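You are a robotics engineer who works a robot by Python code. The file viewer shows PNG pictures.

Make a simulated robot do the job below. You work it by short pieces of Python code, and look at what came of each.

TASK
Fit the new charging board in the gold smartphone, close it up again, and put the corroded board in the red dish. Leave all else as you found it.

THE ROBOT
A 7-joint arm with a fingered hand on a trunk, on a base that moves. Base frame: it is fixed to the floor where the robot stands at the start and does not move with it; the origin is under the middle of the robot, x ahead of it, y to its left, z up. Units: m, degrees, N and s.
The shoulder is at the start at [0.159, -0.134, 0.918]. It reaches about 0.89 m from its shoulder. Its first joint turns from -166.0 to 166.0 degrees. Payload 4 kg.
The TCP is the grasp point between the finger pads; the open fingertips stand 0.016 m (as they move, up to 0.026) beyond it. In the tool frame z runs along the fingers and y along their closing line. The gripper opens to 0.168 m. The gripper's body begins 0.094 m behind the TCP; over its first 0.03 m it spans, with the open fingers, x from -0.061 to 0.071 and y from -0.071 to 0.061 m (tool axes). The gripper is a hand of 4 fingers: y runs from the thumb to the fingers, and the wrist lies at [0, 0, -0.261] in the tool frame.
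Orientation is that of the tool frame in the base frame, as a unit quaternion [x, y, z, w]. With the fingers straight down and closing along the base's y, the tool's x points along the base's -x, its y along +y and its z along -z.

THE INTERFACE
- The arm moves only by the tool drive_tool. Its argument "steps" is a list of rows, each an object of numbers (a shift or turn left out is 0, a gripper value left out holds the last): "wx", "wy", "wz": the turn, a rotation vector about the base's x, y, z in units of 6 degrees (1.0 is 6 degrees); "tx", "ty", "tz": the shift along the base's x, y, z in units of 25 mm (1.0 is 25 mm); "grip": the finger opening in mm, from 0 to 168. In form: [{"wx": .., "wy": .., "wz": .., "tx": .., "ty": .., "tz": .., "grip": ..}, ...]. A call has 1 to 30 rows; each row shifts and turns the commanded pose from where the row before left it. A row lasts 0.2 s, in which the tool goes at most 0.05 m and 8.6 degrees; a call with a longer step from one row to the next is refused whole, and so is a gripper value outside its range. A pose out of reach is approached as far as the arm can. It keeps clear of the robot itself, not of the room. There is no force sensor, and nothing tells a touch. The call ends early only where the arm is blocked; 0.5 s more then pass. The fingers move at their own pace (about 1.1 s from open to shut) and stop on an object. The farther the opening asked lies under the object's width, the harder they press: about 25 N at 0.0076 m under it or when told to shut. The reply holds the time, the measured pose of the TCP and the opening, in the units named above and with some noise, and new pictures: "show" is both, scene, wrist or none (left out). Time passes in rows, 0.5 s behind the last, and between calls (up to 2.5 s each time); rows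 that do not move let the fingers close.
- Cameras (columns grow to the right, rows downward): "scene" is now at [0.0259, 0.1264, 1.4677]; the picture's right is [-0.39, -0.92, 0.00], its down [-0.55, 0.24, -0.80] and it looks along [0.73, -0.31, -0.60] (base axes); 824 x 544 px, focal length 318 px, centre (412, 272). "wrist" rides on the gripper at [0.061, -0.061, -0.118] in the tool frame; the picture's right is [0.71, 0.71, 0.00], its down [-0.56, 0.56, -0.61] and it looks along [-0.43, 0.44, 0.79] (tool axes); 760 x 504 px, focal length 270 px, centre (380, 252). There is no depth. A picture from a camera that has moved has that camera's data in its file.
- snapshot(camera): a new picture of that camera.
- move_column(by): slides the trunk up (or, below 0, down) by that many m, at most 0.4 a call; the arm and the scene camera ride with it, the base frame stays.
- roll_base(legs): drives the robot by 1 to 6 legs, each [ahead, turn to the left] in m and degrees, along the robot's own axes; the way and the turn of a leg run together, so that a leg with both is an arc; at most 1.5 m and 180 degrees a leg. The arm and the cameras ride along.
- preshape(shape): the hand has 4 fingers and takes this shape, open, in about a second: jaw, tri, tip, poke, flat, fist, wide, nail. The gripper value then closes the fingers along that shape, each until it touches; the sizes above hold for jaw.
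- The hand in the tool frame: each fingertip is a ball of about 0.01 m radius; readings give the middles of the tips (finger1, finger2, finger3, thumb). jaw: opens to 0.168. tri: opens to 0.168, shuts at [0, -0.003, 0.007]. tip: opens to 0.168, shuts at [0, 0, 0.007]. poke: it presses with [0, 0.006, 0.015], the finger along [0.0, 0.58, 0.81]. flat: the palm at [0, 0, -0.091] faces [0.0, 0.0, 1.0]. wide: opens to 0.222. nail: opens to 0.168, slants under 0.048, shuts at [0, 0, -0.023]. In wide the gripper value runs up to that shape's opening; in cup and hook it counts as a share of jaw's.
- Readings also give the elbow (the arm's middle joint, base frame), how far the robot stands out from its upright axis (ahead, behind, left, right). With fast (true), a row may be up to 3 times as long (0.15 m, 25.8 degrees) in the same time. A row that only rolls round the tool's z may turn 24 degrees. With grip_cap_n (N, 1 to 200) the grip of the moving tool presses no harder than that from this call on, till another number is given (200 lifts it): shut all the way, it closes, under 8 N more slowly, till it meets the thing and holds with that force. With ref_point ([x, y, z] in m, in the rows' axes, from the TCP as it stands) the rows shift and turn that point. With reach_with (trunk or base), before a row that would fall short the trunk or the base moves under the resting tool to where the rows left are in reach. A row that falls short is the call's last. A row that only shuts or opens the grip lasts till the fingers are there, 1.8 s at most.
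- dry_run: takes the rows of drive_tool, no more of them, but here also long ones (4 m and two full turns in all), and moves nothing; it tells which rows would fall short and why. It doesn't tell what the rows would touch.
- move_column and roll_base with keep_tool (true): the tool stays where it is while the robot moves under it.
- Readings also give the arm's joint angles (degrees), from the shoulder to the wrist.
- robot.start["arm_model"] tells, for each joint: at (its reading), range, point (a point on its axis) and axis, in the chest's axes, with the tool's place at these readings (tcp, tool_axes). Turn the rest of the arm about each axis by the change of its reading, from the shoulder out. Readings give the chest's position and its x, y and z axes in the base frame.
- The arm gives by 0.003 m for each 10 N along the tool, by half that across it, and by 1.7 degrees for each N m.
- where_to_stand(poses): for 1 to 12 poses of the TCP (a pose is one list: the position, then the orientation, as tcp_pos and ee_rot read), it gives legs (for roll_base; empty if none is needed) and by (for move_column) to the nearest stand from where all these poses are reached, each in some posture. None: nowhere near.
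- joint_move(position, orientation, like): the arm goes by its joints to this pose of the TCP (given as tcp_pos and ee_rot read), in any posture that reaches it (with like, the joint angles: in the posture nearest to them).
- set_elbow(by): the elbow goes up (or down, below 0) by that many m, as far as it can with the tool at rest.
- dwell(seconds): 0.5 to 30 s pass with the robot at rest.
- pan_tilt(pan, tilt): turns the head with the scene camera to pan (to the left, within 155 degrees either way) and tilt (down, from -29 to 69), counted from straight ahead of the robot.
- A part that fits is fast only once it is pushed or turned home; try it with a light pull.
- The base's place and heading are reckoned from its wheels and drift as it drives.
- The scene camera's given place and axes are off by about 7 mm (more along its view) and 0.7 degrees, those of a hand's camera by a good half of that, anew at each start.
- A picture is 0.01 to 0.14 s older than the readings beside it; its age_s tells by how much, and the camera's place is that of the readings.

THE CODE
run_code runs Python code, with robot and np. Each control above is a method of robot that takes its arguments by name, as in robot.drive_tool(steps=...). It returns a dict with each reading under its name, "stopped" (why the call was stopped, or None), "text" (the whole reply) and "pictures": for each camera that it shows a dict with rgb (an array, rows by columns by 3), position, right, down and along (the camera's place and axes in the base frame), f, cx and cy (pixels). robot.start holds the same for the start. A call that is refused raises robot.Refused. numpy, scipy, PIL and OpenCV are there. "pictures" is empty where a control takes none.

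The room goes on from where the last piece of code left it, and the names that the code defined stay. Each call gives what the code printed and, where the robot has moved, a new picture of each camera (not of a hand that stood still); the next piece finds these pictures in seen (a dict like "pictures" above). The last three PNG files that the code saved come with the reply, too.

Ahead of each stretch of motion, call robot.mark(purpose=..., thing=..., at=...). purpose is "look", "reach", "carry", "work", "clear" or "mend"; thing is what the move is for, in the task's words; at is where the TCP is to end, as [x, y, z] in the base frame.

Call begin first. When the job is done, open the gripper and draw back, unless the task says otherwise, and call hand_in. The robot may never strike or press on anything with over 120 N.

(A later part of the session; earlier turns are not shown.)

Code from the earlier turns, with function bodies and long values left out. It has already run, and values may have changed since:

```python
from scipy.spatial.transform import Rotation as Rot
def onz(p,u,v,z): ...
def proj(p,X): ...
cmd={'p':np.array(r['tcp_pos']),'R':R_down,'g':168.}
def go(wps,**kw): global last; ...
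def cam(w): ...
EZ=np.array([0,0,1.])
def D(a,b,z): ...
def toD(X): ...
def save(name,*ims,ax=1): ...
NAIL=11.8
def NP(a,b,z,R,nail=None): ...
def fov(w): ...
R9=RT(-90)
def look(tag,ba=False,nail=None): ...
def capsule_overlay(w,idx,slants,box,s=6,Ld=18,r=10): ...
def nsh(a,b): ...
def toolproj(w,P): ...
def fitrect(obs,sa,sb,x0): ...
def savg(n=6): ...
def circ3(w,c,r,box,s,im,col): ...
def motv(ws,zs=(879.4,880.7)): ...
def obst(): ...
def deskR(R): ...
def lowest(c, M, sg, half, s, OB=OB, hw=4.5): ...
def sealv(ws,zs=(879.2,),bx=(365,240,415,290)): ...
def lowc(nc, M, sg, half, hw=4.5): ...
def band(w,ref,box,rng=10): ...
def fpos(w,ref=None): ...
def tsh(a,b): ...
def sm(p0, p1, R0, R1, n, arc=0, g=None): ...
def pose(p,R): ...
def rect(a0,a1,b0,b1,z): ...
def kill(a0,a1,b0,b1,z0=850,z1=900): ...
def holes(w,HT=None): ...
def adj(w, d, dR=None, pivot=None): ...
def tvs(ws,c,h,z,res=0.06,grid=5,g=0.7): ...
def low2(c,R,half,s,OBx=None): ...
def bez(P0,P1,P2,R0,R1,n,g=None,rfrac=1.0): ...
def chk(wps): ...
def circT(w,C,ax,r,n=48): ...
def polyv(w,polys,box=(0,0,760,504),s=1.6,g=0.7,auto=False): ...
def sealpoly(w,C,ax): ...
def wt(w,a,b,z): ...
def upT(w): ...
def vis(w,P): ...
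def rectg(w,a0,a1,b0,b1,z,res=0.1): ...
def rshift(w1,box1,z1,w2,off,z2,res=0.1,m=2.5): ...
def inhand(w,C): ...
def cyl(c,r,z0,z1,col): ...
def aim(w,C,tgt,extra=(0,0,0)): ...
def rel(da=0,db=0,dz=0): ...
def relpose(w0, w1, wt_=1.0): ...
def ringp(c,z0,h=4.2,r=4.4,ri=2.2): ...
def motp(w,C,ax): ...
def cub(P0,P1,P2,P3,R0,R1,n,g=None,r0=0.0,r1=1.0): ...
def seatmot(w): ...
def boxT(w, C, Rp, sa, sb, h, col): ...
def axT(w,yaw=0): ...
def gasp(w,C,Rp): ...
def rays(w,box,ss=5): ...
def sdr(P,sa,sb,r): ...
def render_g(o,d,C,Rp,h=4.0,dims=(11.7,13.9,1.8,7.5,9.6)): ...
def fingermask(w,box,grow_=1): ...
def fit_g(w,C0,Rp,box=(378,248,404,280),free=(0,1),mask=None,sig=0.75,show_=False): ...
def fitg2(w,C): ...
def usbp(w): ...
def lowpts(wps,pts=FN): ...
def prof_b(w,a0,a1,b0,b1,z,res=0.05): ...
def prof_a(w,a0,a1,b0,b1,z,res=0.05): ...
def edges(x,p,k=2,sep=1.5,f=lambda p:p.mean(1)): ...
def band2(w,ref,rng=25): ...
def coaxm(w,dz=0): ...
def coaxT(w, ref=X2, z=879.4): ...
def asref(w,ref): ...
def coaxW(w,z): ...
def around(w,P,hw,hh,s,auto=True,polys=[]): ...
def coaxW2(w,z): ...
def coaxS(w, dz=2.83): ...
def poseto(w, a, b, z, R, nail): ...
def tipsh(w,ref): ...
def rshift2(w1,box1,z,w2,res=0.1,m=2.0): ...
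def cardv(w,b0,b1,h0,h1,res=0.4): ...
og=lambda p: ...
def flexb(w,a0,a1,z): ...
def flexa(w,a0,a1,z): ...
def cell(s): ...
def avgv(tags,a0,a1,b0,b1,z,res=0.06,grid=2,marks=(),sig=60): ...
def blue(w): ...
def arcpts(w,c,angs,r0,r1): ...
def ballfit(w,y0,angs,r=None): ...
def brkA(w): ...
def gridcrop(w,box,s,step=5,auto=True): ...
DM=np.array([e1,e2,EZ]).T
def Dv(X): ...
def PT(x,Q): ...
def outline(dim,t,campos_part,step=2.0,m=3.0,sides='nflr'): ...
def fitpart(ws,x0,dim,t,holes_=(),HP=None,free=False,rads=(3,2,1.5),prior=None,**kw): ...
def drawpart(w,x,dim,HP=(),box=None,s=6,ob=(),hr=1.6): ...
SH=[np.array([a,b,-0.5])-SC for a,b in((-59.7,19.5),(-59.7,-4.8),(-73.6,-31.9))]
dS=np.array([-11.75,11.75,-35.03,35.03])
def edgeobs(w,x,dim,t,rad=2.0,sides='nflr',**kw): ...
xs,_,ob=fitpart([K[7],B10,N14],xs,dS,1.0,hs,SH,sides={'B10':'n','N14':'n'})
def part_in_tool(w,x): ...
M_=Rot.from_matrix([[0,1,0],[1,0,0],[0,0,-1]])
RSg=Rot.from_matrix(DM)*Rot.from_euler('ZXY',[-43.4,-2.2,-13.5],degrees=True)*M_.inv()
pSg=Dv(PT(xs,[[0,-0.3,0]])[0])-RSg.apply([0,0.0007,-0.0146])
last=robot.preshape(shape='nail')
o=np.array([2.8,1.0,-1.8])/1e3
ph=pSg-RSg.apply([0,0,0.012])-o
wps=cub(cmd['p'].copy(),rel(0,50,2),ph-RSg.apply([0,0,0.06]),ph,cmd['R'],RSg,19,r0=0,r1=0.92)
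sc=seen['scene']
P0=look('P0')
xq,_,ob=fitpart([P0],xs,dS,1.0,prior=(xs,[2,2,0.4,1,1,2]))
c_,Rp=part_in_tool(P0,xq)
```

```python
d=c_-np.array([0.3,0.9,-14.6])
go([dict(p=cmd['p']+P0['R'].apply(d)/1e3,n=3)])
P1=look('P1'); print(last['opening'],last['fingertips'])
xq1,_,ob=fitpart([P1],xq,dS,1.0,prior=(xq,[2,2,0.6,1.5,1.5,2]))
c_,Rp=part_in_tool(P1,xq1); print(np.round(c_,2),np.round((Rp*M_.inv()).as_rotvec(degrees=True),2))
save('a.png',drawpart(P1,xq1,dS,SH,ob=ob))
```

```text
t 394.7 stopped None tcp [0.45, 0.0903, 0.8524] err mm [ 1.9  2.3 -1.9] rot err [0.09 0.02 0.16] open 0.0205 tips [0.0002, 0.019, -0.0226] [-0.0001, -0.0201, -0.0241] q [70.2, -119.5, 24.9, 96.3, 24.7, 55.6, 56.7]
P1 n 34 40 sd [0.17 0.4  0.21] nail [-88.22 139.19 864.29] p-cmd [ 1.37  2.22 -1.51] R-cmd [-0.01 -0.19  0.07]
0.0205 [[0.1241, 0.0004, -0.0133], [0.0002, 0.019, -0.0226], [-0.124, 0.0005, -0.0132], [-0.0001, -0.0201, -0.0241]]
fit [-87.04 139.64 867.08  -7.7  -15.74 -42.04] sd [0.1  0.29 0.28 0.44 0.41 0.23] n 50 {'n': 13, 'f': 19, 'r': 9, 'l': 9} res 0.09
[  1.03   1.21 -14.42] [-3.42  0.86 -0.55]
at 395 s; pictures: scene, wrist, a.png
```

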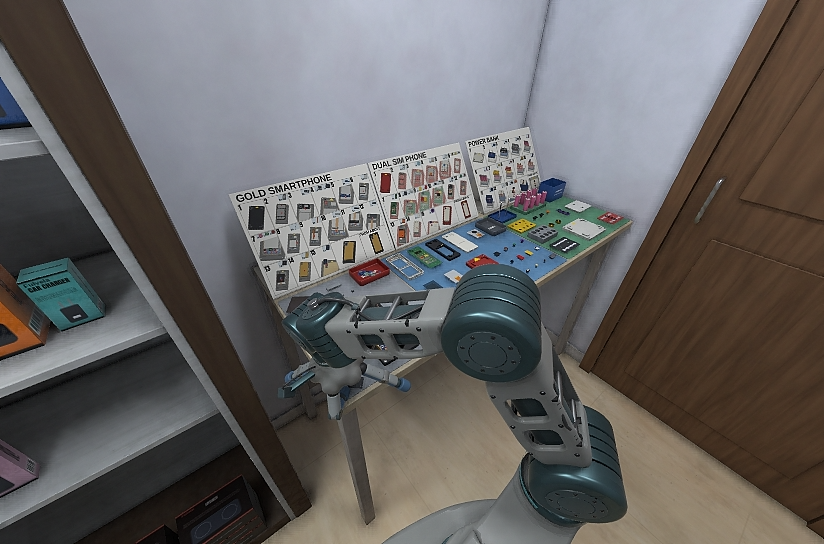

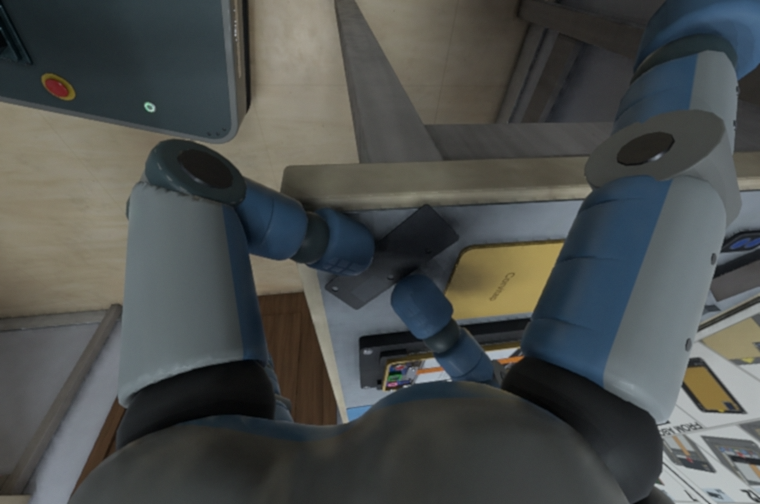

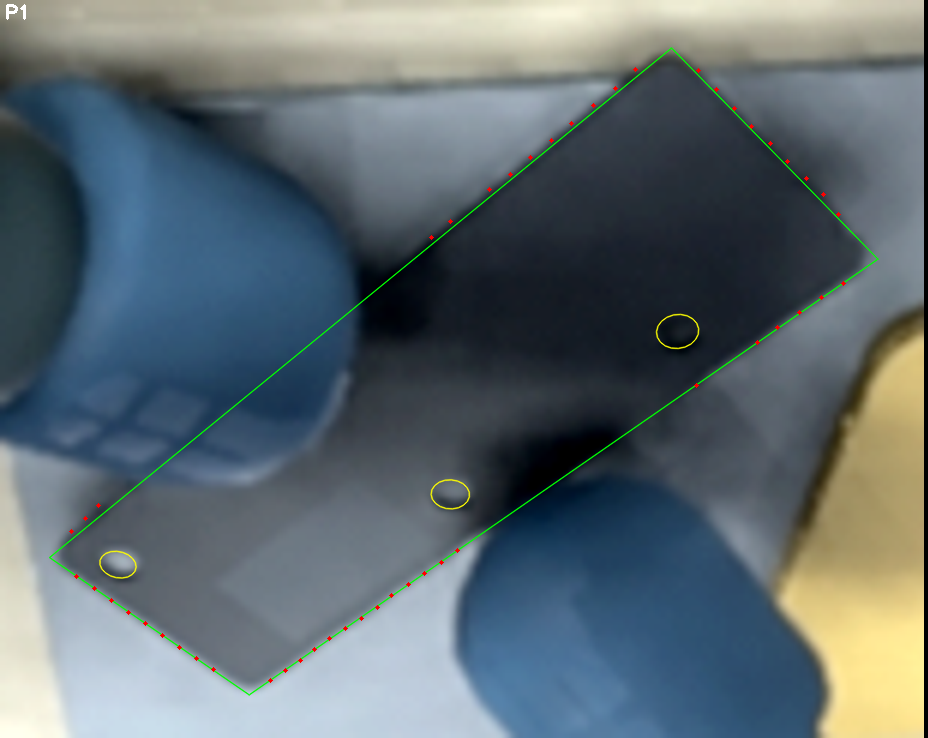

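```python
go([dict(p=cmd['p']+P1['R'].apply([0,0,0.0006]),n=1),dict(g=11.5,n=1),dict(n=2)],grip_cap_n=8)
P2=look('P2'); print(last['opening'],last['fingertips'])
xq2,_,ob=fitpart([P2],xq1,dS,1.0,rads=(4,3,2,1.5),prior=(xq1,[3,3,2,5,5,3]))
c_,Rp=part_in_tool(P2,xq2); print(np.round(c_,2),np.round((Rp*M_.inv()).as_rotvec(degrees=True),2))
save('a.png',drawpart(P2,xq2,dS,SH,ob=ob))
```

```text
t 396.5 stopped None tcp [0.45, 0.0904, 0.8526] err mm [ 1.8  2.5 -1.2] rot err [0.09 0.02 0.16] open 0.0107 tips [0.0003, 0.0112, -0.0253] [-0.0004, -0.0141, -0.0247] q [70.2, -119.5, 24.9, 96.2, 24.6, 55.6, 56.7]
P2 n 36 43 sd [0.17 0.39 0.2 ] nail [-88.07 139.34 864.14] p-cmd [ 1.35  2.49 -1.07] R-cmd [ 0.01 -0.16  0.08]
0.0107 [[0.1095, 0.0, -0.0016], [0.0003, 0.0112, -0.0253], [-0.1102, 0.0008, -0.0015], [-0.0004, -0.0141, -0.0247]]
fit [-88.16 139.06 867.18  -7.54 -17.66 -45.51] sd [0.35 1.22 1.71 1.93 1.67 1.  ] n 18 {'n': 1, 'f': 0, 'r': 9, 'l': 8} res 0.1
[ -0.38   0.84 -14.71] [-5.01  1.26  3.08]
at 396 s; pictures: scene, wrist, a.png
```

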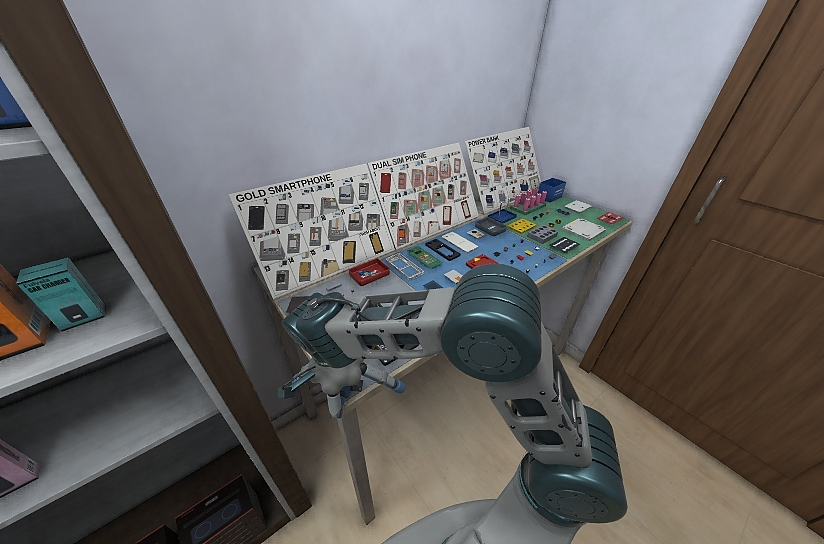

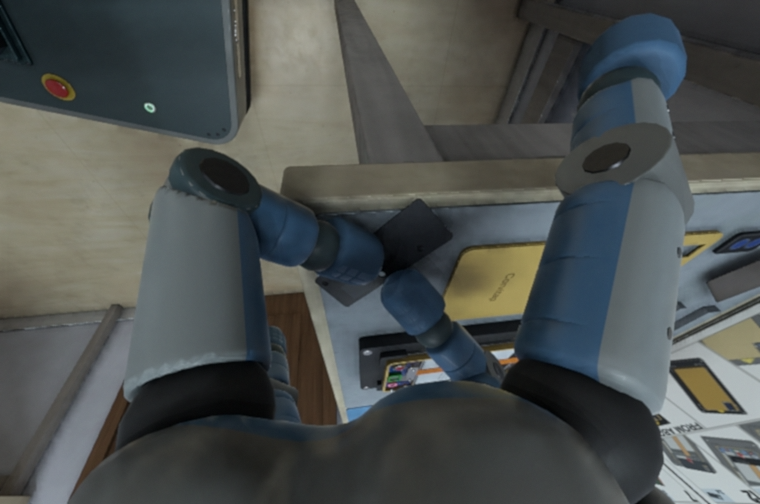

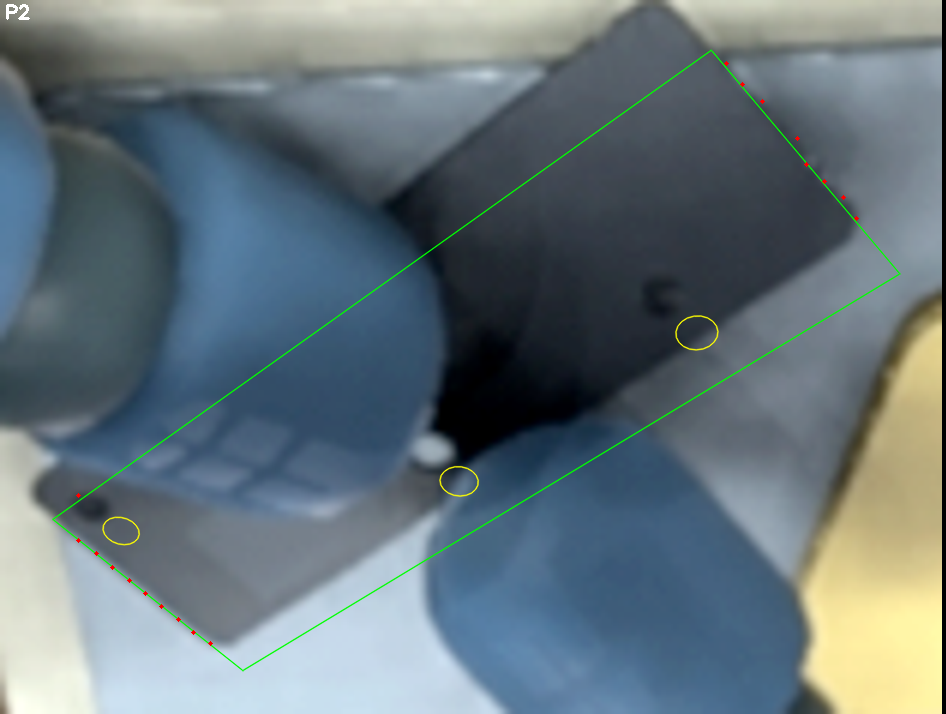

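```python
save('b.png',gridcrop(P2,(305,190,465,315),7))
x0=xq1.copy(); x0[:3]=PT(xq1,[[-5,-0.5,0]])[0]
xq2,_,ob=fitpart([P2],x0,dS,1.0,rads=(4,3,2,1.5),prior=(x0,[3,3,2,5,5,3]))
c_,Rp=part_in_tool(P2,xq2); print(np.round(c_,2),np.round((Rp*M_.inv()).as_rotvec(degrees=True),2))
print('corners',np.round(PT(xq2,[[dS[i],dS[j],-1] for i in(0,1) for j in(2,3)]),1))
print('edges in tool',[np.round(c_+Rp.apply([a,0,0]),2) for a in dS[:2]])
save('a.png',drawpart(P2,xq2,dS,SH,ob=ob))
```

```text
fit [-91.5  143.52 867.19  -7.62 -21.05 -42.73] sd [0.12 0.39 0.37 0.55 0.57 0.23] n 36 {'n': 7, 'f': 13, 'r': 9, 'l': 7} res 0.09
[  0.58  -4.48 -16.05] [-8.21  2.69  0.67]
corners [[-123.1  125.2  861.5]
 [ -75.2  176.3  862.3]
 [-107.2  110.2  870.2]
 [ -59.3  161.3  871. ]]
edges in tool [array([  0.75, -16.11, -14.37]), array([  0.4 ,   7.15, -17.72])]
at 396 s; pictures: b.png, a.png
```

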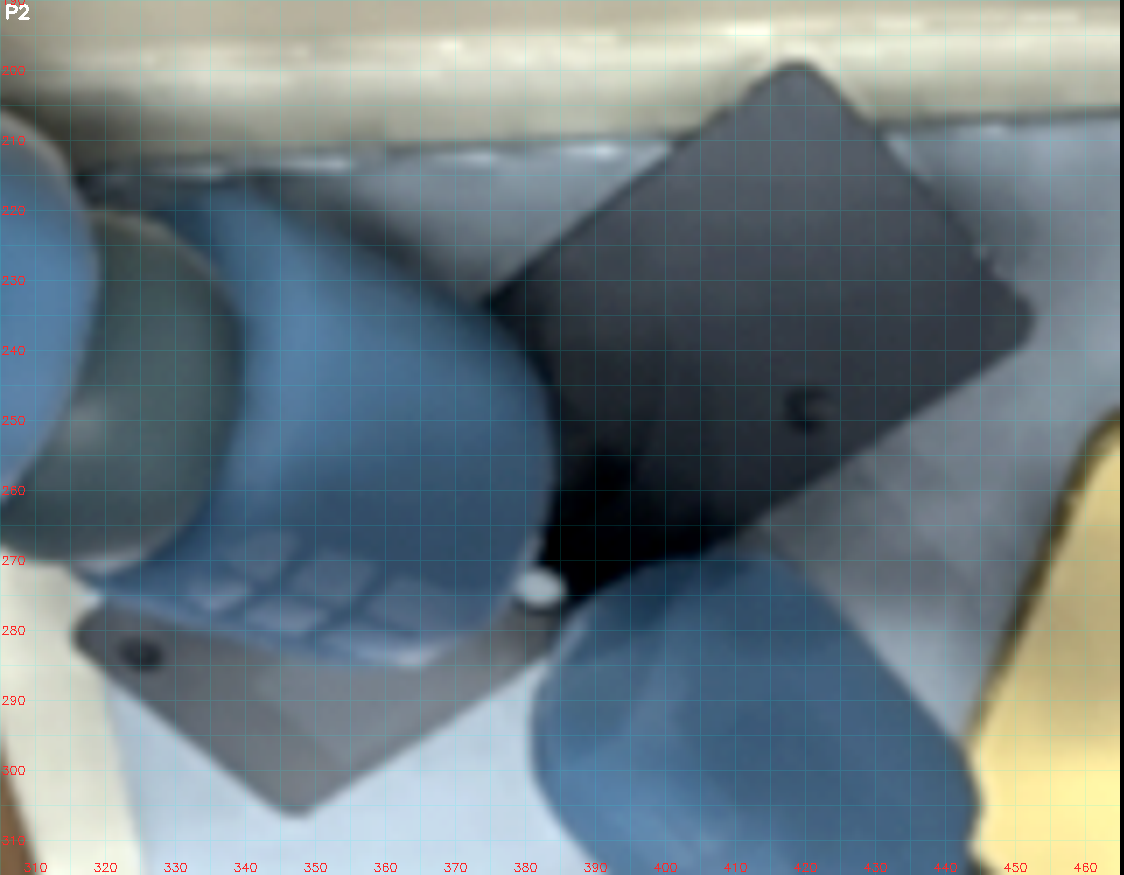

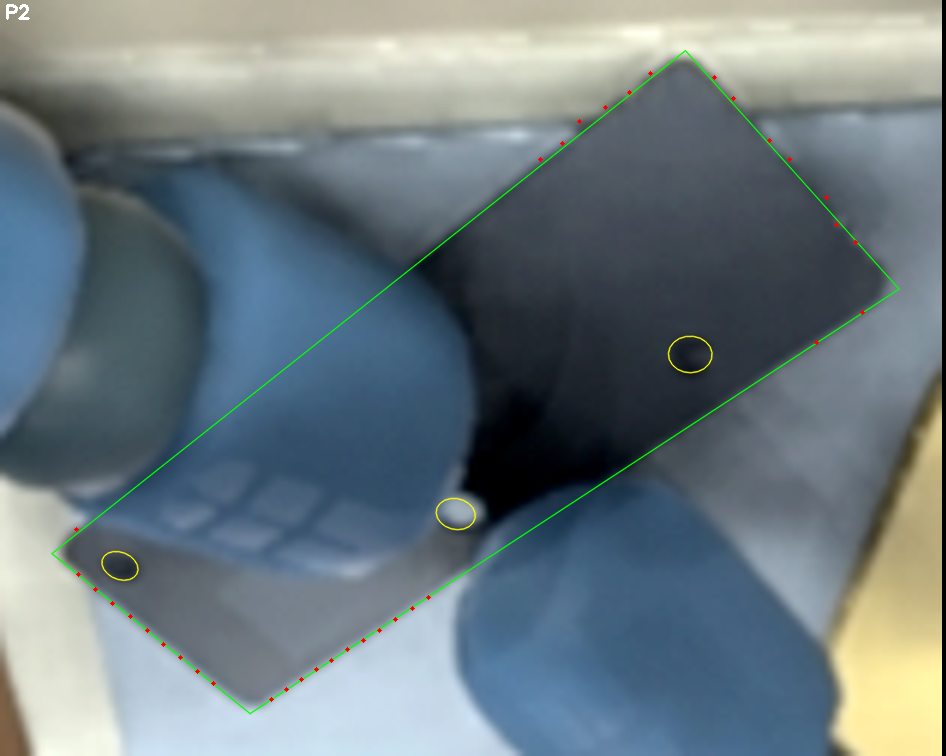

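```python
def sfit(w,xprev,wprev=None,held=False,pr=[3,3,2,5,5,3],rads=(4,3,2,1.5),dim=None,**kw):
    dim=dS if dim is None else dim
    x0=np.array(xprev,float)
    if held:
        c_,Rp=part_in_tool(wprev,xprev); x0=np.r_[toD(w['p']+w['R'].apply(c_)/1e3),(Rot.from_matrix(DM).inv()*w['R']*Rp).as_rotvec(degrees=True)]
    x,_,ob=fitpart([w],x0,dim,1.0,rads=rads,prior=(x0,pr),**kw)
    c_,Rp=part_in_tool(w,x); print(' in tool',np.round(c_,2),np.round((Rp*M_.inv()).as_rotvec(degrees=True),2))
    return x,ob
robot.mark(purpose='carry',thing='speaker cover',at=np.round(NP(-67,-1.5,880,R9),4).tolist())
go([dict(p=rel(0,0,3.5),n=2)])
P3=look('P3'); print(last['opening'],last['fingertips'])
xq3,ob=sfit(P3,xq2,P2,held=True)
print('corners',np.round(PT(xq3,[[dS[i],dS[j],-1] for i in(0,1) for j in(2,3)]),1))
save('a.png',drawpart(P3,xq3,dS,SH,ob=ob))
```

```text
t 397.4 stopped None tcp [0.4512, 0.0902, 0.8563] err mm [ 3.   2.3 -1. ] rot err [0.09 0.02 0.16] open 0.011 tips [-0.0001, 0.014, -0.0239] [-0.0003, -0.0154, -0.0238] q [70.0, -119.2, 24.6, 96.1, 24.9, 56.0, 56.4]
P3 n 37 44 sd [0.21 0.39 0.22] nail [-87.69 139.38 867.46] p-cmd [ 1.7   2.62 -1.25] R-cmd [-0.02 -0.11  0.04]
0.011 [[0.1221, -0.0001, -0.0102], [-0.0001, 0.014, -0.0239], [-0.122, 0.0, -0.0111], [-0.0003, -0.0154, -0.0238]]
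fit [-90.53 143.37 867.63  -7.58 -16.26 -41.69] sd [0.11 0.33 0.34 0.52 0.49 0.23] n 41 {'n': 7, 'f': 16, 'r': 9, 'l': 9} res 0.08
 in tool [  0.95  -4.62 -13.13] [-3.92  1.24 -0.84]
corners [[-122.2  124.7  863.9]
 [ -75.1  176.6  862.4]
 [-105.5  109.7  870.9]
 [ -58.4  161.6  869.5]]
at 397 s; pictures: scene, wrist, a.png
```

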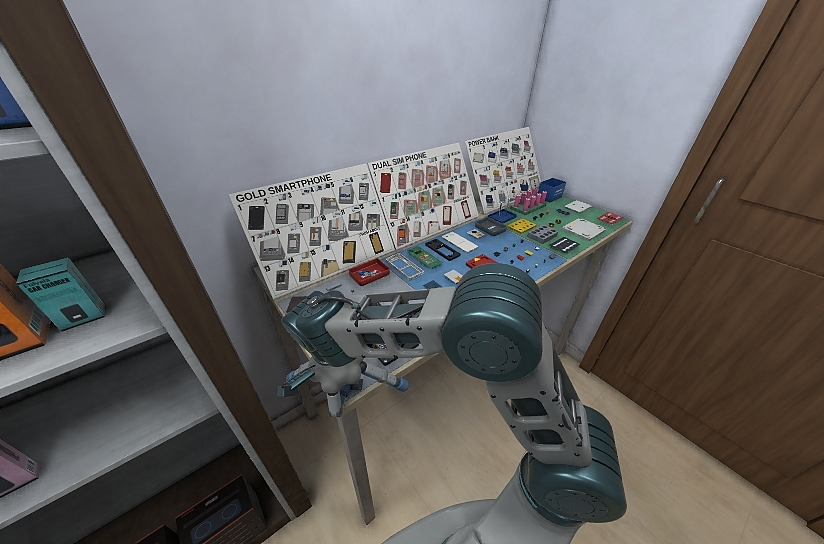

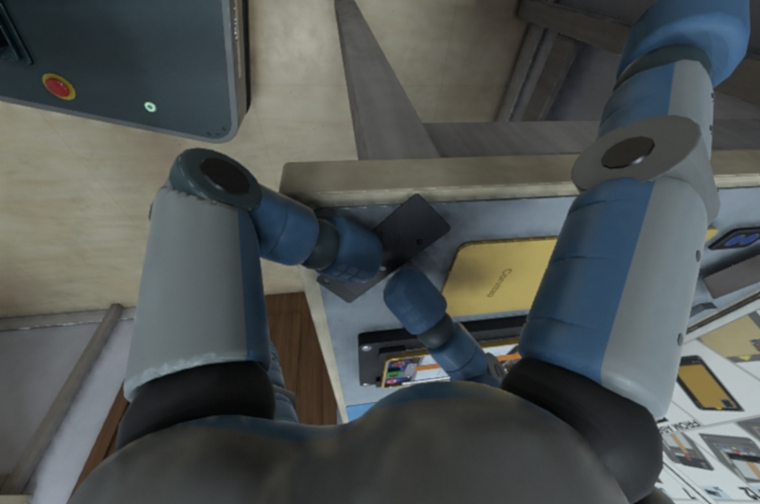

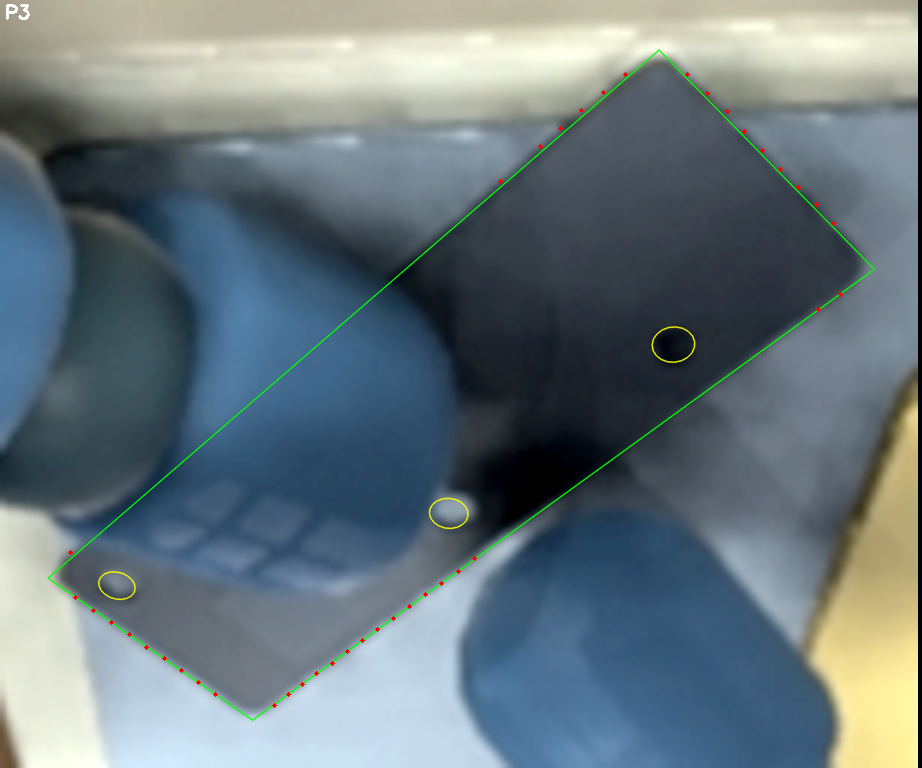

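```python
xn=xq3.copy()
c3,Rp3=part_in_tool(P3,xq3)
# correct the 0.5 mm depth bias along the line of sight
los=Dv(xq3[:3])-cam(P3)['position']; los=DM.T@los; xn[:3]+=los/los[2]*(867.1-xq3[2]); print(np.round(xn,2))
eu=Rot.from_rotvec(xn[3:],degrees=True).as_euler('ZXY',degrees=True); print(eu)
RSg2=Rot.from_matrix(DM)*Rot.from_euler('ZXY',[eu[0],-2.0,-12.0],degrees=True)*M_.inv()
near=Dv(PT(xn,[[dS[0],0,-0.5]])[0])
# near edge at tool y=-12.6, x=0.8; height from the thumb ball on the mat
def f(z): return near-RSg2.apply(np.array([0.8,-12.6,z])/1e3)
zz=min(np.arange(-18,-11,0.02),key=lambda z:abs(toD(f(z)+RSg2.apply([0,-0.0188,-0.024]))[2]-870.2)); pS2=f(zz); print(zz,toD(pS2+RSg2.apply([0,0,-0.0118])))
n_=toD(pS2+RSg2.apply([0,0,-0.0118]))
tg=poseto(P3,*n_,RSg2,NAIL)
robot.mark(purpose='mend',thing='speaker cover',at=np.round(pS2,4).tolist())
go([dict(p=tg['p']+EZ*0.005,R=tg['R'],g=20,n=2),dict(n=1),dict(p=tg['p'],n=3)],grip_cap_n=200)
P4=look('P4'); print(last['opening'],last['fingertips'])
xq4,ob=sfit(P4,xq3,pr=[2,2,1,2,2,2])
print('ball',np.round(inhand(P4,[0,-0.0188,-0.024]),2))
save('a.png',drawpart(P4,xq4,dS,SH,ob=ob))
```

```text
[-90.43 142.74 867.1   -7.58 -16.26 -41.69]
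[-42.213   -1.1965 -17.4976]
-15.440000000000055 [-89.5468 140.7007 862.1789]
t 399.1 stopped None tcp [0.4474, 0.0904, 0.852] err mm [1.6 1.5 0.1] rot err [ 0.25  0.21 -0.39] open 0.0197 tips [0.0004, 0.019, -0.0232] [-0.0002, -0.0196, -0.0238] q [70.9, -118.4, 24.9, 96.1, 21.2, 56.0, 57.1]
P4 n 34 39 sd [0.17 0.4  0.2 ] nail [-89.32 140.47 862.7 ] p-cmd [ 1.94  2.49 -0.74] R-cmd [ 0.2   0.05 -0.29]
0.0197 [[0.1234, -0.0002, -0.0126], [0.0004, 0.019, -0.0232], [-0.1238, 0.0001, -0.013], [-0.0002, -0.0196, -0.0238]]
fit [-90.49 143.51 867.73  -7.64 -16.31 -41.69] sd [0.12 0.33 0.33 0.49 0.49 0.23] n 43 {'n': 9, 'f': 16, 'r': 9, 'l': 9} res 0.09
 in tool [  1.28  -1.82 -17.36] [-5.82  0.71 -0.15]
ball [-104.53  154.79  870.81]
at 399 s; pictures: scene, wrist, a.png
```

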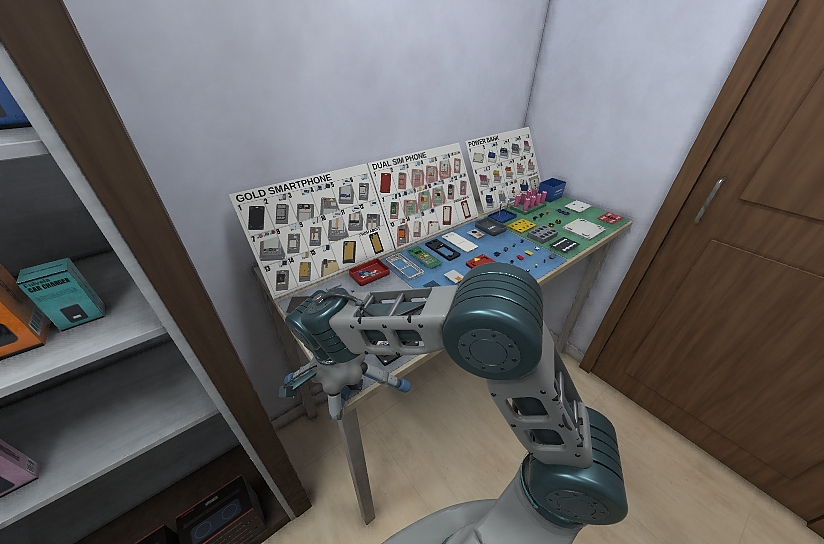

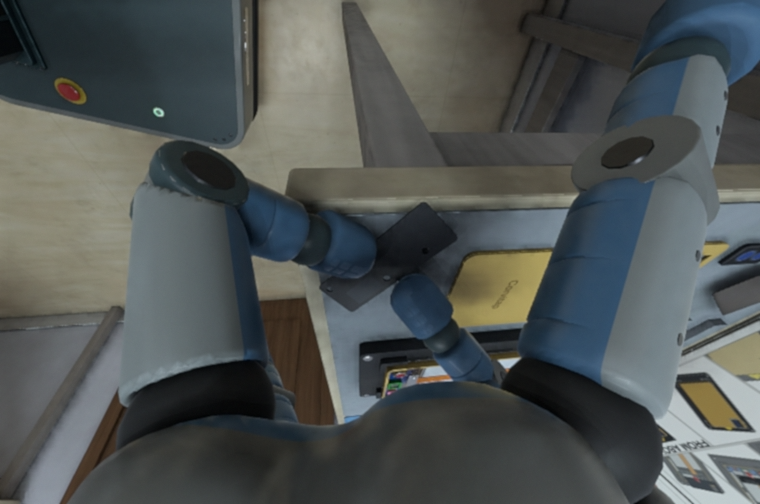

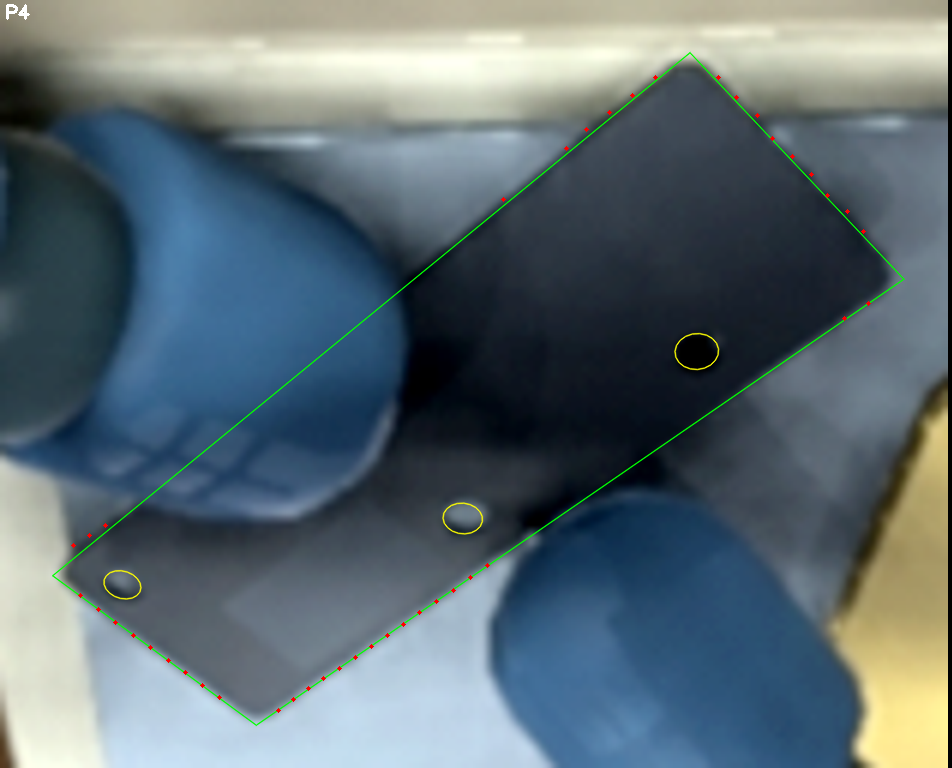

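```python
go([dict(g=11.5,n=1),dict(n=2)],grip_cap_n=5)
P5=look('P5'); print(last['opening'],last['fingertips'])
x0=xq4.copy(); x0[:3]=PT(xq4,[[2,0,0]])[0]
xq5,ob=sfit(P5,x0,rads=(5,4,3,2,1.5))
print('corners',np.round(PT(xq5,[[dS[i],dS[j],-1] for i in(0,1) for j in(2,3)]),1))
save('a.png',drawpart(P5,xq5,dS,SH,ob=ob))
```

```text
t 400.4 stopped None tcp [0.4473, 0.0906, 0.8518] err mm [ 1.5  1.7 -0.1] rot err [ 0.22  0.05 -0.38] open 0.0167 tips [-0.0011, 0.0172, -0.0249] [0.0002, -0.0171, -0.0245] q [70.9, -118.5, 24.9, 96.2, 21.3, 55.9, 57.1]
P5 n 36 40 sd [0.19 0.33 0.18] nail [-89.48 140.52 862.38] p-cmd [ 1.79  2.5  -1.05] R-cmd [ 0.21 -0.03 -0.26]
0.0167 [[0.1056, -0.0002, 0.0006], [-0.0011, 0.0172, -0.0249], [-0.1072, 0.0001, 0.0012], [0.0002, -0.0171, -0.0245]]
fit [-90.36 143.16 867.48  -7.75 -16.6  -42.29] sd [0.11 0.32 0.33 0.51 0.49 0.23] n 40 {'n': 9, 'f': 15, 'r': 9, 'l': 7} res 0.09
 in tool [  1.18  -1.33 -17.33] [-6.03  0.59  0.48]
corners [[-122.2  124.8  863.6]
 [ -74.6  176.2  862.2]
 [-105.7  109.7  870.8]
 [ -58.1  161.1  869.4]]
at 400 s; pictures: scene, wrist, a.png
```

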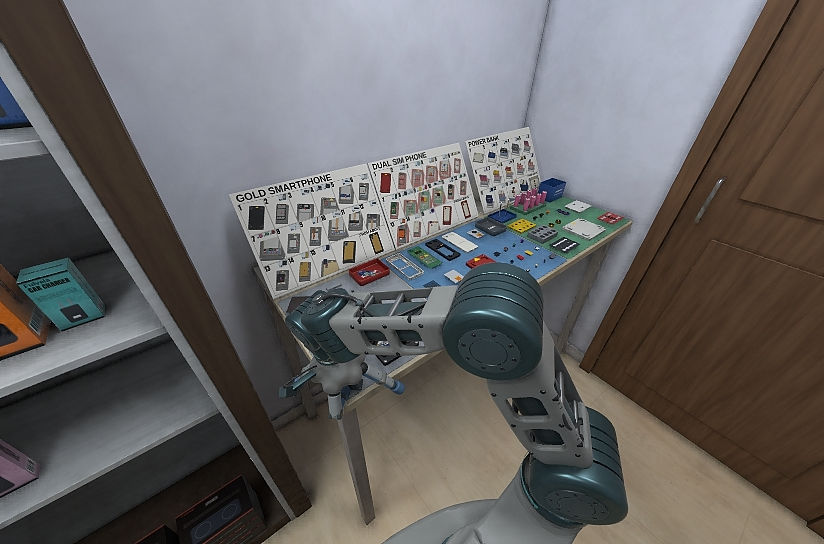

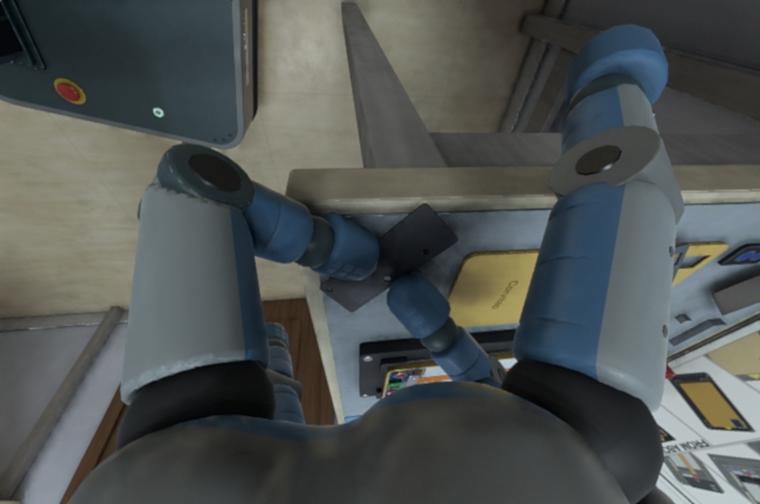

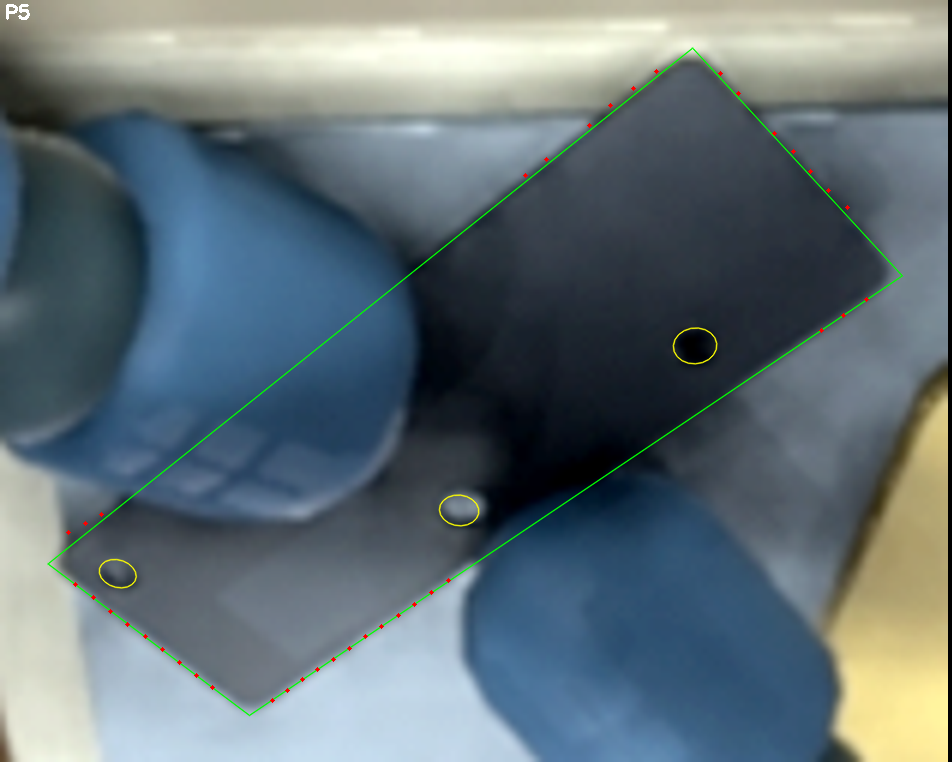

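```python
robot.mark(purpose='carry',thing='speaker cover',at=np.round(NP(-67,-1.5,880,R9),4).tolist())
go([dict(p=rel(0,0,3),n=2),dict(p=rel(0.5,-0.5,9),n=2)])
P6=look('P6'); print(last['opening'],last['fingertips'])
xq6,ob=sfit(P6,xq5,P5,held=True,rads=(5,4,3,2,1.5))
save('a.png',drawpart(P6,xq6,dS,SH,ob=ob))
```

```text
t 401.7 stopped None tcp [0.45, 0.0886, 0.8588] err mm [ 3.6  0.1 -2.1] rot err [ 0.22  0.05 -0.38] open 0.0135 tips [-0.0001, 0.0141, -0.0253] [-0.0001, -0.0161, -0.0249] q [70.4, -118.1, 24.0, 95.8, 22.0, 57.1, 56.4]
P6 n 38 42 sd [0.17 0.39 0.21] nail [-88.64 139.67 869.97] p-cmd [ 2.21  2.25 -2.46] R-cmd [ 0.22 -0.08 -0.28]
0.0135 [[0.1117, 0.001, -0.0029], [-0.0001, 0.0141, -0.0253], [-0.1113, 0.0003, -0.0028], [-0.0001, -0.0161, -0.0249]]
fit [-86.65 141.48 875.9   -6.56 -17.54 -42.43] sd [1.31 1.78 2.06 3.23 4.41 1.65] n 11 {'n': 2, 'f': 3, 'r': 0, 'l': 6} res 0.12
 in tool [  2.49   1.48 -17.64] [-6.43  1.95  0.76]
at 402 s; pictures: scene, wrist, a.png
```

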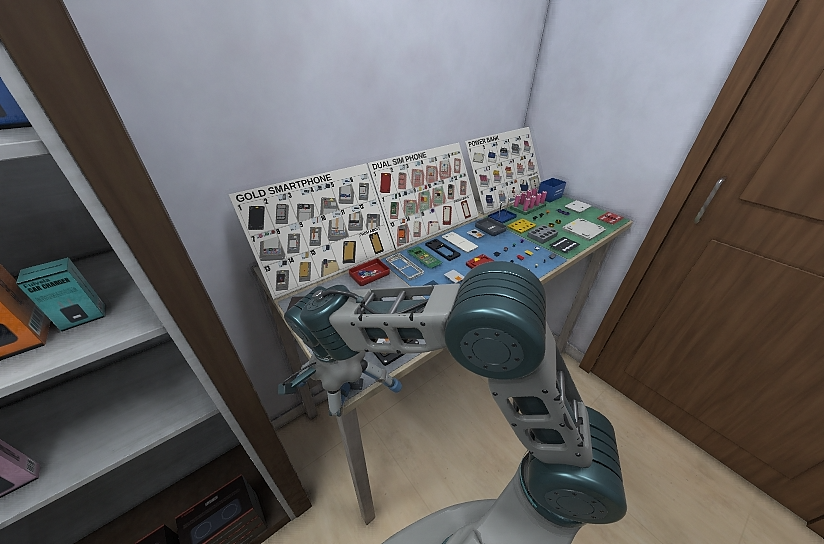

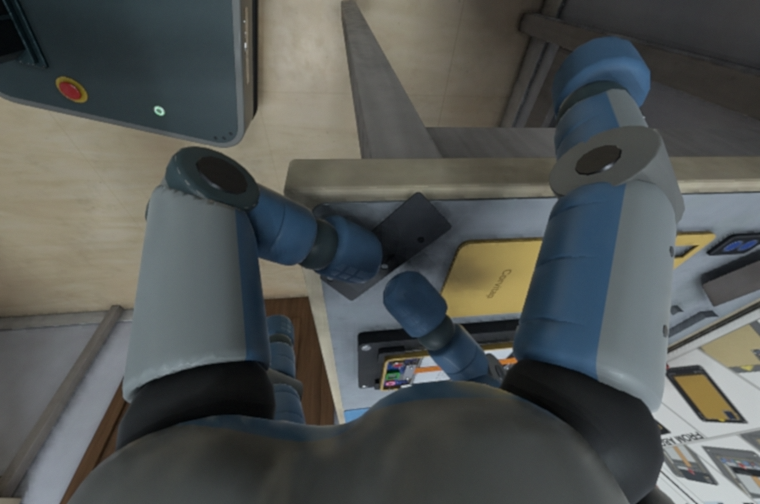

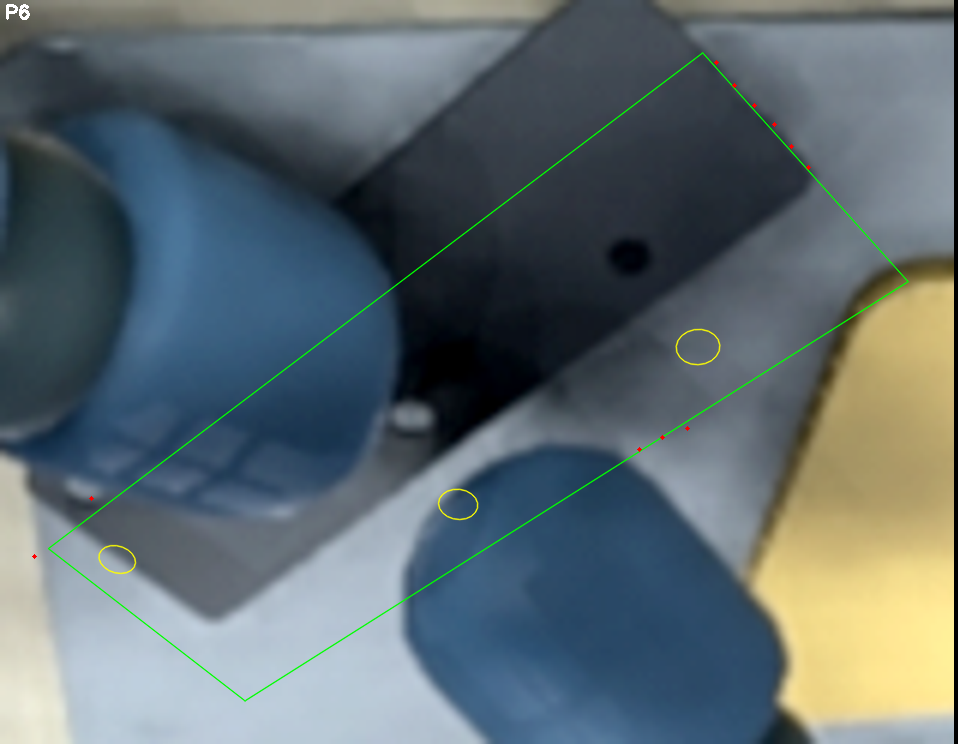

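```python
xq6,ob=sfit(P6,xq5,rads=(4,3,2,1.5))
print('corners',np.round(PT(xq6,[[dS[i],dS[j],-1] for i in(0,1) for j in(2,3)]),1))
eu=Rot.from_rotvec(xq6[3:],degrees=True).as_euler('ZXY',degrees=True); print(eu)
save('a.png',drawpart(P6,xq6,dS,SH,ob=ob))
```

```text
fit [-89.98 142.14 867.45  -7.43 -16.25 -41.03] sd [0.1  0.29 0.33 0.55 0.56 0.22] n 56 {'n': 12, 'f': 26, 'r': 9, 'l': 9} res 0.09
 in tool [ 0.99 -3.1  -9.91] [-5.61  0.86 -0.8 ]
corners [[-121.4  123.1  863.7]
 [ -75.   175.5  862.3]
 [-104.6  108.3  870.7]
 [ -58.1  160.8  869.3]]
[-41.5372  -1.1673 -17.4488]
at 402 s; pictures: a.png
```

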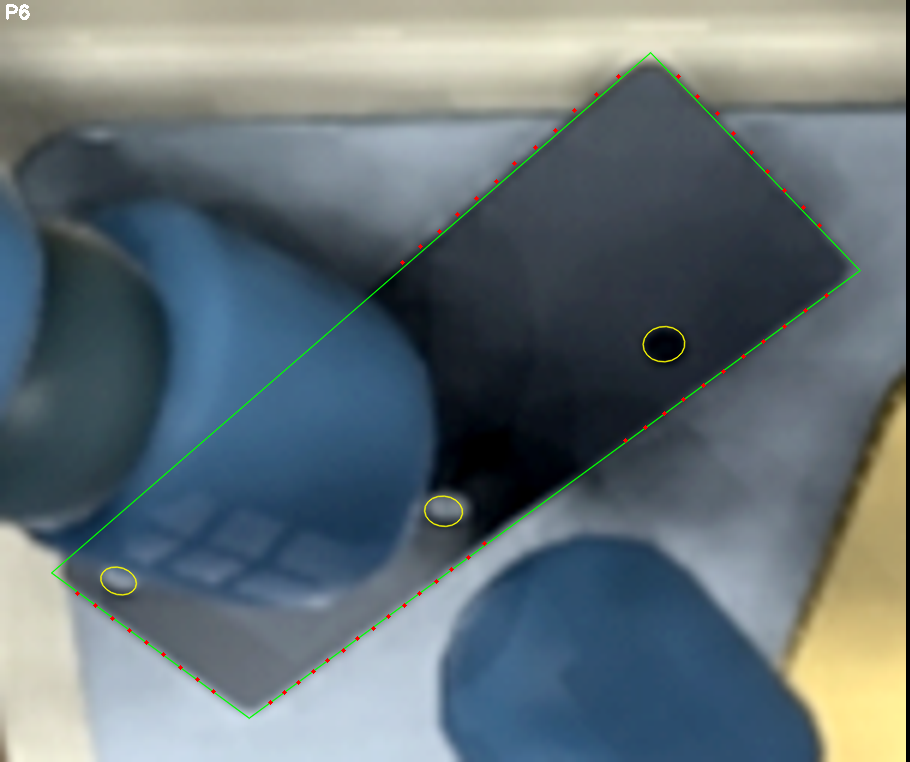

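```python
RSg3=Rot.from_matrix(DM)*Rot.from_euler('ZXY',[eu[0],-1.4,-16.8],degrees=True)*M_.inv()
xt=xq6.copy(); xt[:3]=(xq6[:3]+np.array([-89.95,142.3,867.6]))/2
pS3=Dv(xt[:3])-RSg3.apply(np.array([1.0,0.1,-15.3])/1e3)
n_=toD(pS3+RSg3.apply([0,0,-0.0118])); print(n_,toD(pS3+RSg3.apply([0,-0.018,-0.024])))
tg=poseto(P4,*n_,RSg3,NAIL); tg['p']=tg['p']+EZ*0.0003
robot.mark(purpose='mend',thing='speaker cover',at=np.round(pS3,4).tolist())
go([dict(p=tg['p']-RSg3.apply([0,0,0.006]),R=tg['R'],g=19,n=2),dict(n=1),dict(p=tg['p'],n=3)],grip_cap_n=200)
P7=look('P7'); print(last['opening'],last['fingertips'])
xq7,ob=sfit(P7,xq6,pr=[2,2,1,2,2,2])
print('ball',np.round(inhand(P7,[0,-0.018,-0.024]),2))
save('a.png',drawpart(P7,xq7,dS,SH,ob=ob))
```

```text
[-89.9958 140.8004 864.1705] [-105.4288  154.6836  870.6453]
t 403.4 stopped None tcp [0.4484, 0.0906, 0.8529] err mm [ 2.3  1.9 -1. ] rot err [ 0.25  0.54 -0.24] open 0.0191 tips [0.0002, 0.0192, -0.0235] [0.0002, -0.018, -0.0251] q [64.3, -117.0, 20.5, 104.1, 26.5, 50.7, 57.8]
P7 n 47 53 sd [0.3  0.34 0.22] nail [-90.36 141.13 864.36] p-cmd [ 1.46  2.71 -0.86] R-cmd [ 0.18  0.32 -0.21]
0.0191 [[0.1239, -0.0002, -0.0127], [0.0002, 0.0192, -0.0235], [-0.1244, -0.0001, -0.0131], [0.0002, -0.018, -0.0251]]
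fit [-90.3  142.5  867.68  -7.8  -16.29 -41.04] sd [0.17 0.36 0.3  0.45 0.5  0.31] n 40 {'n': 6, 'f': 20, 'r': 9, 'l': 5} res 0.07
 in tool [  0.98   0.13 -15.26] [-1.04  0.    0.16]
ball [-105.78  154.98  870.92]
at 403 s; pictures: scene, wrist, a.png
```

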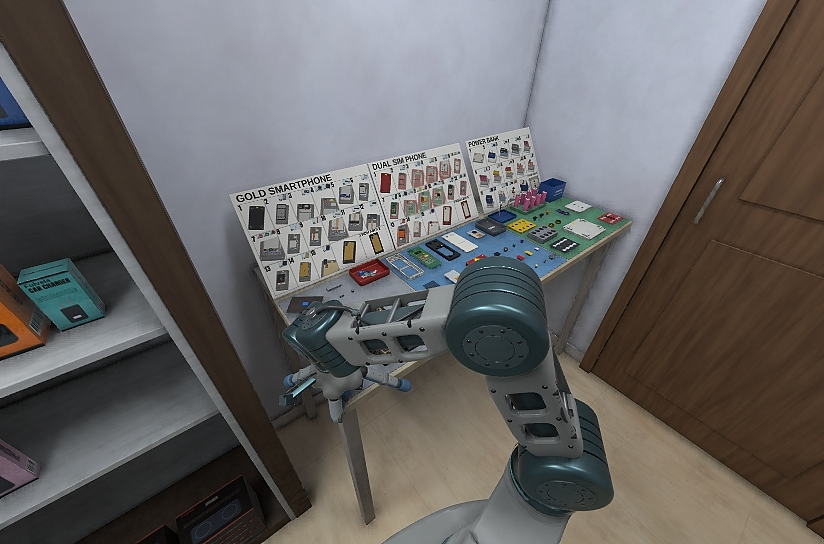

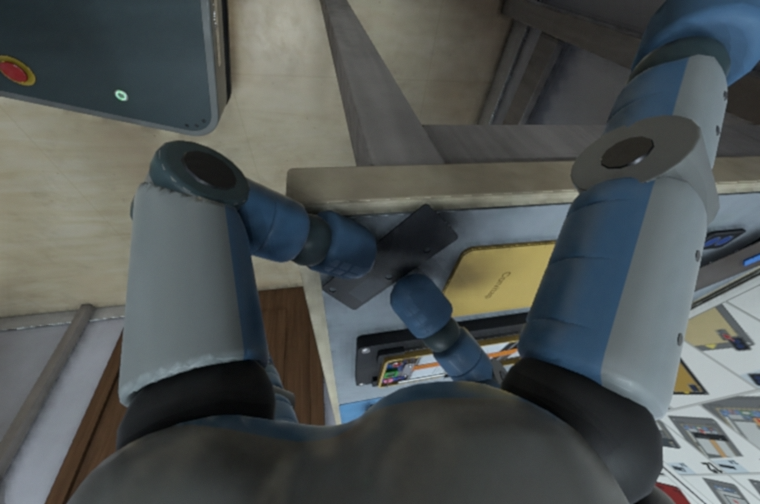

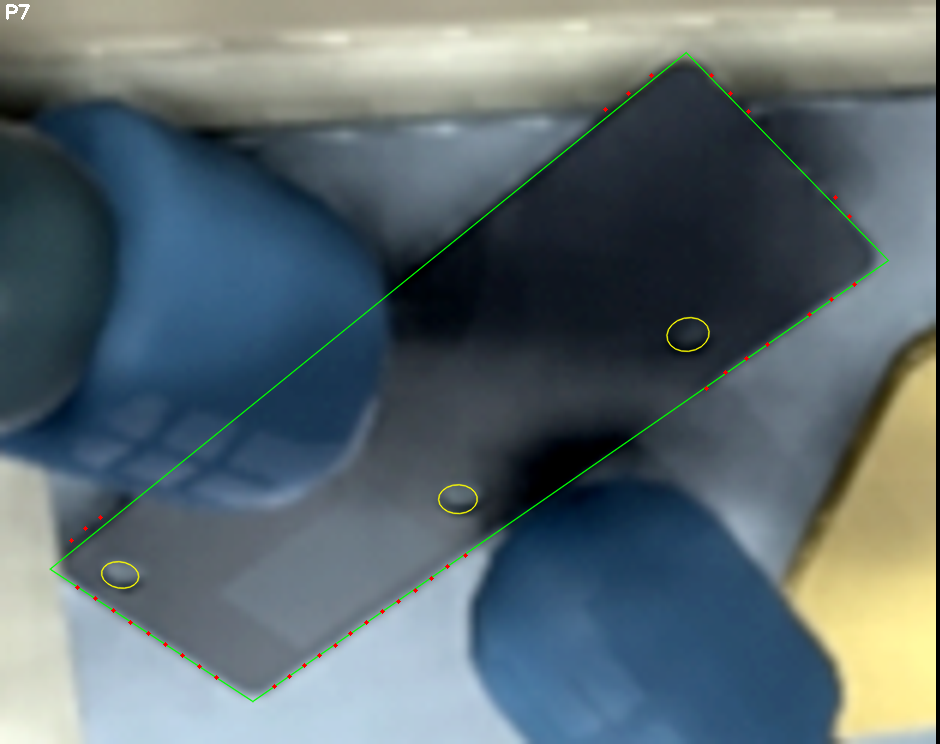

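```python
go([dict(g=12,n=1),dict(n=2)])
P8=look('P8'); print(last['opening'],last['fingertips'])
xq8,ob=sfit(P8,xq7,rads=(5,4,3,2,1.5))
print('corners',np.round(PT(xq8,[[dS[i],dS[j],-1] for i in(0,1) for j in(2,3)]),1))
save('a.png',drawpart(P8,xq8,dS,SH,ob=ob))
```

```text
t 404.7 stopped None tcp [0.4487, 0.0903, 0.8525] err mm [ 2.6  1.6 -1.4] rot err [0.18 0.41 0.02] open 0.0141 tips [-0.0005, 0.0157, -0.0253] [-0.0003, -0.0158, -0.0247] q [64.3, -117.1, 20.5, 104.1, 26.5, 50.6, 57.8]
P8 n 48 57 sd [0.25 0.33 0.24] nail [-90.63 140.66 863.88] p-cmd [ 1.32  2.2  -1.34] R-cmd [ 0.18  0.25 -0.12]
0.0141 [[0.1055, 0.0, 0.0005], [-0.0005, 0.0157, -0.0253], [-0.1064, -0.0005, 0.0018], [-0.0003, -0.0158, -0.0247]]
fit [-90.2  141.77 867.98  -6.53 -14.45 -39.94] sd [0.19 0.38 0.32 0.47 0.43 0.34] n 36 {'n': 4, 'f': 19, 'r': 9, 'l': 4} res 0.09
 in tool [  1.     0.79 -15.87] [ 1.11  0.64 -0.87]
corners [[-121.4  122.2  864.6]
 [ -76.   175.6  863.2]
 [-104.   107.6  870.8]
 [ -58.7  161.   869.5]]
at 405 s; pictures: scene, wrist, a.png
```

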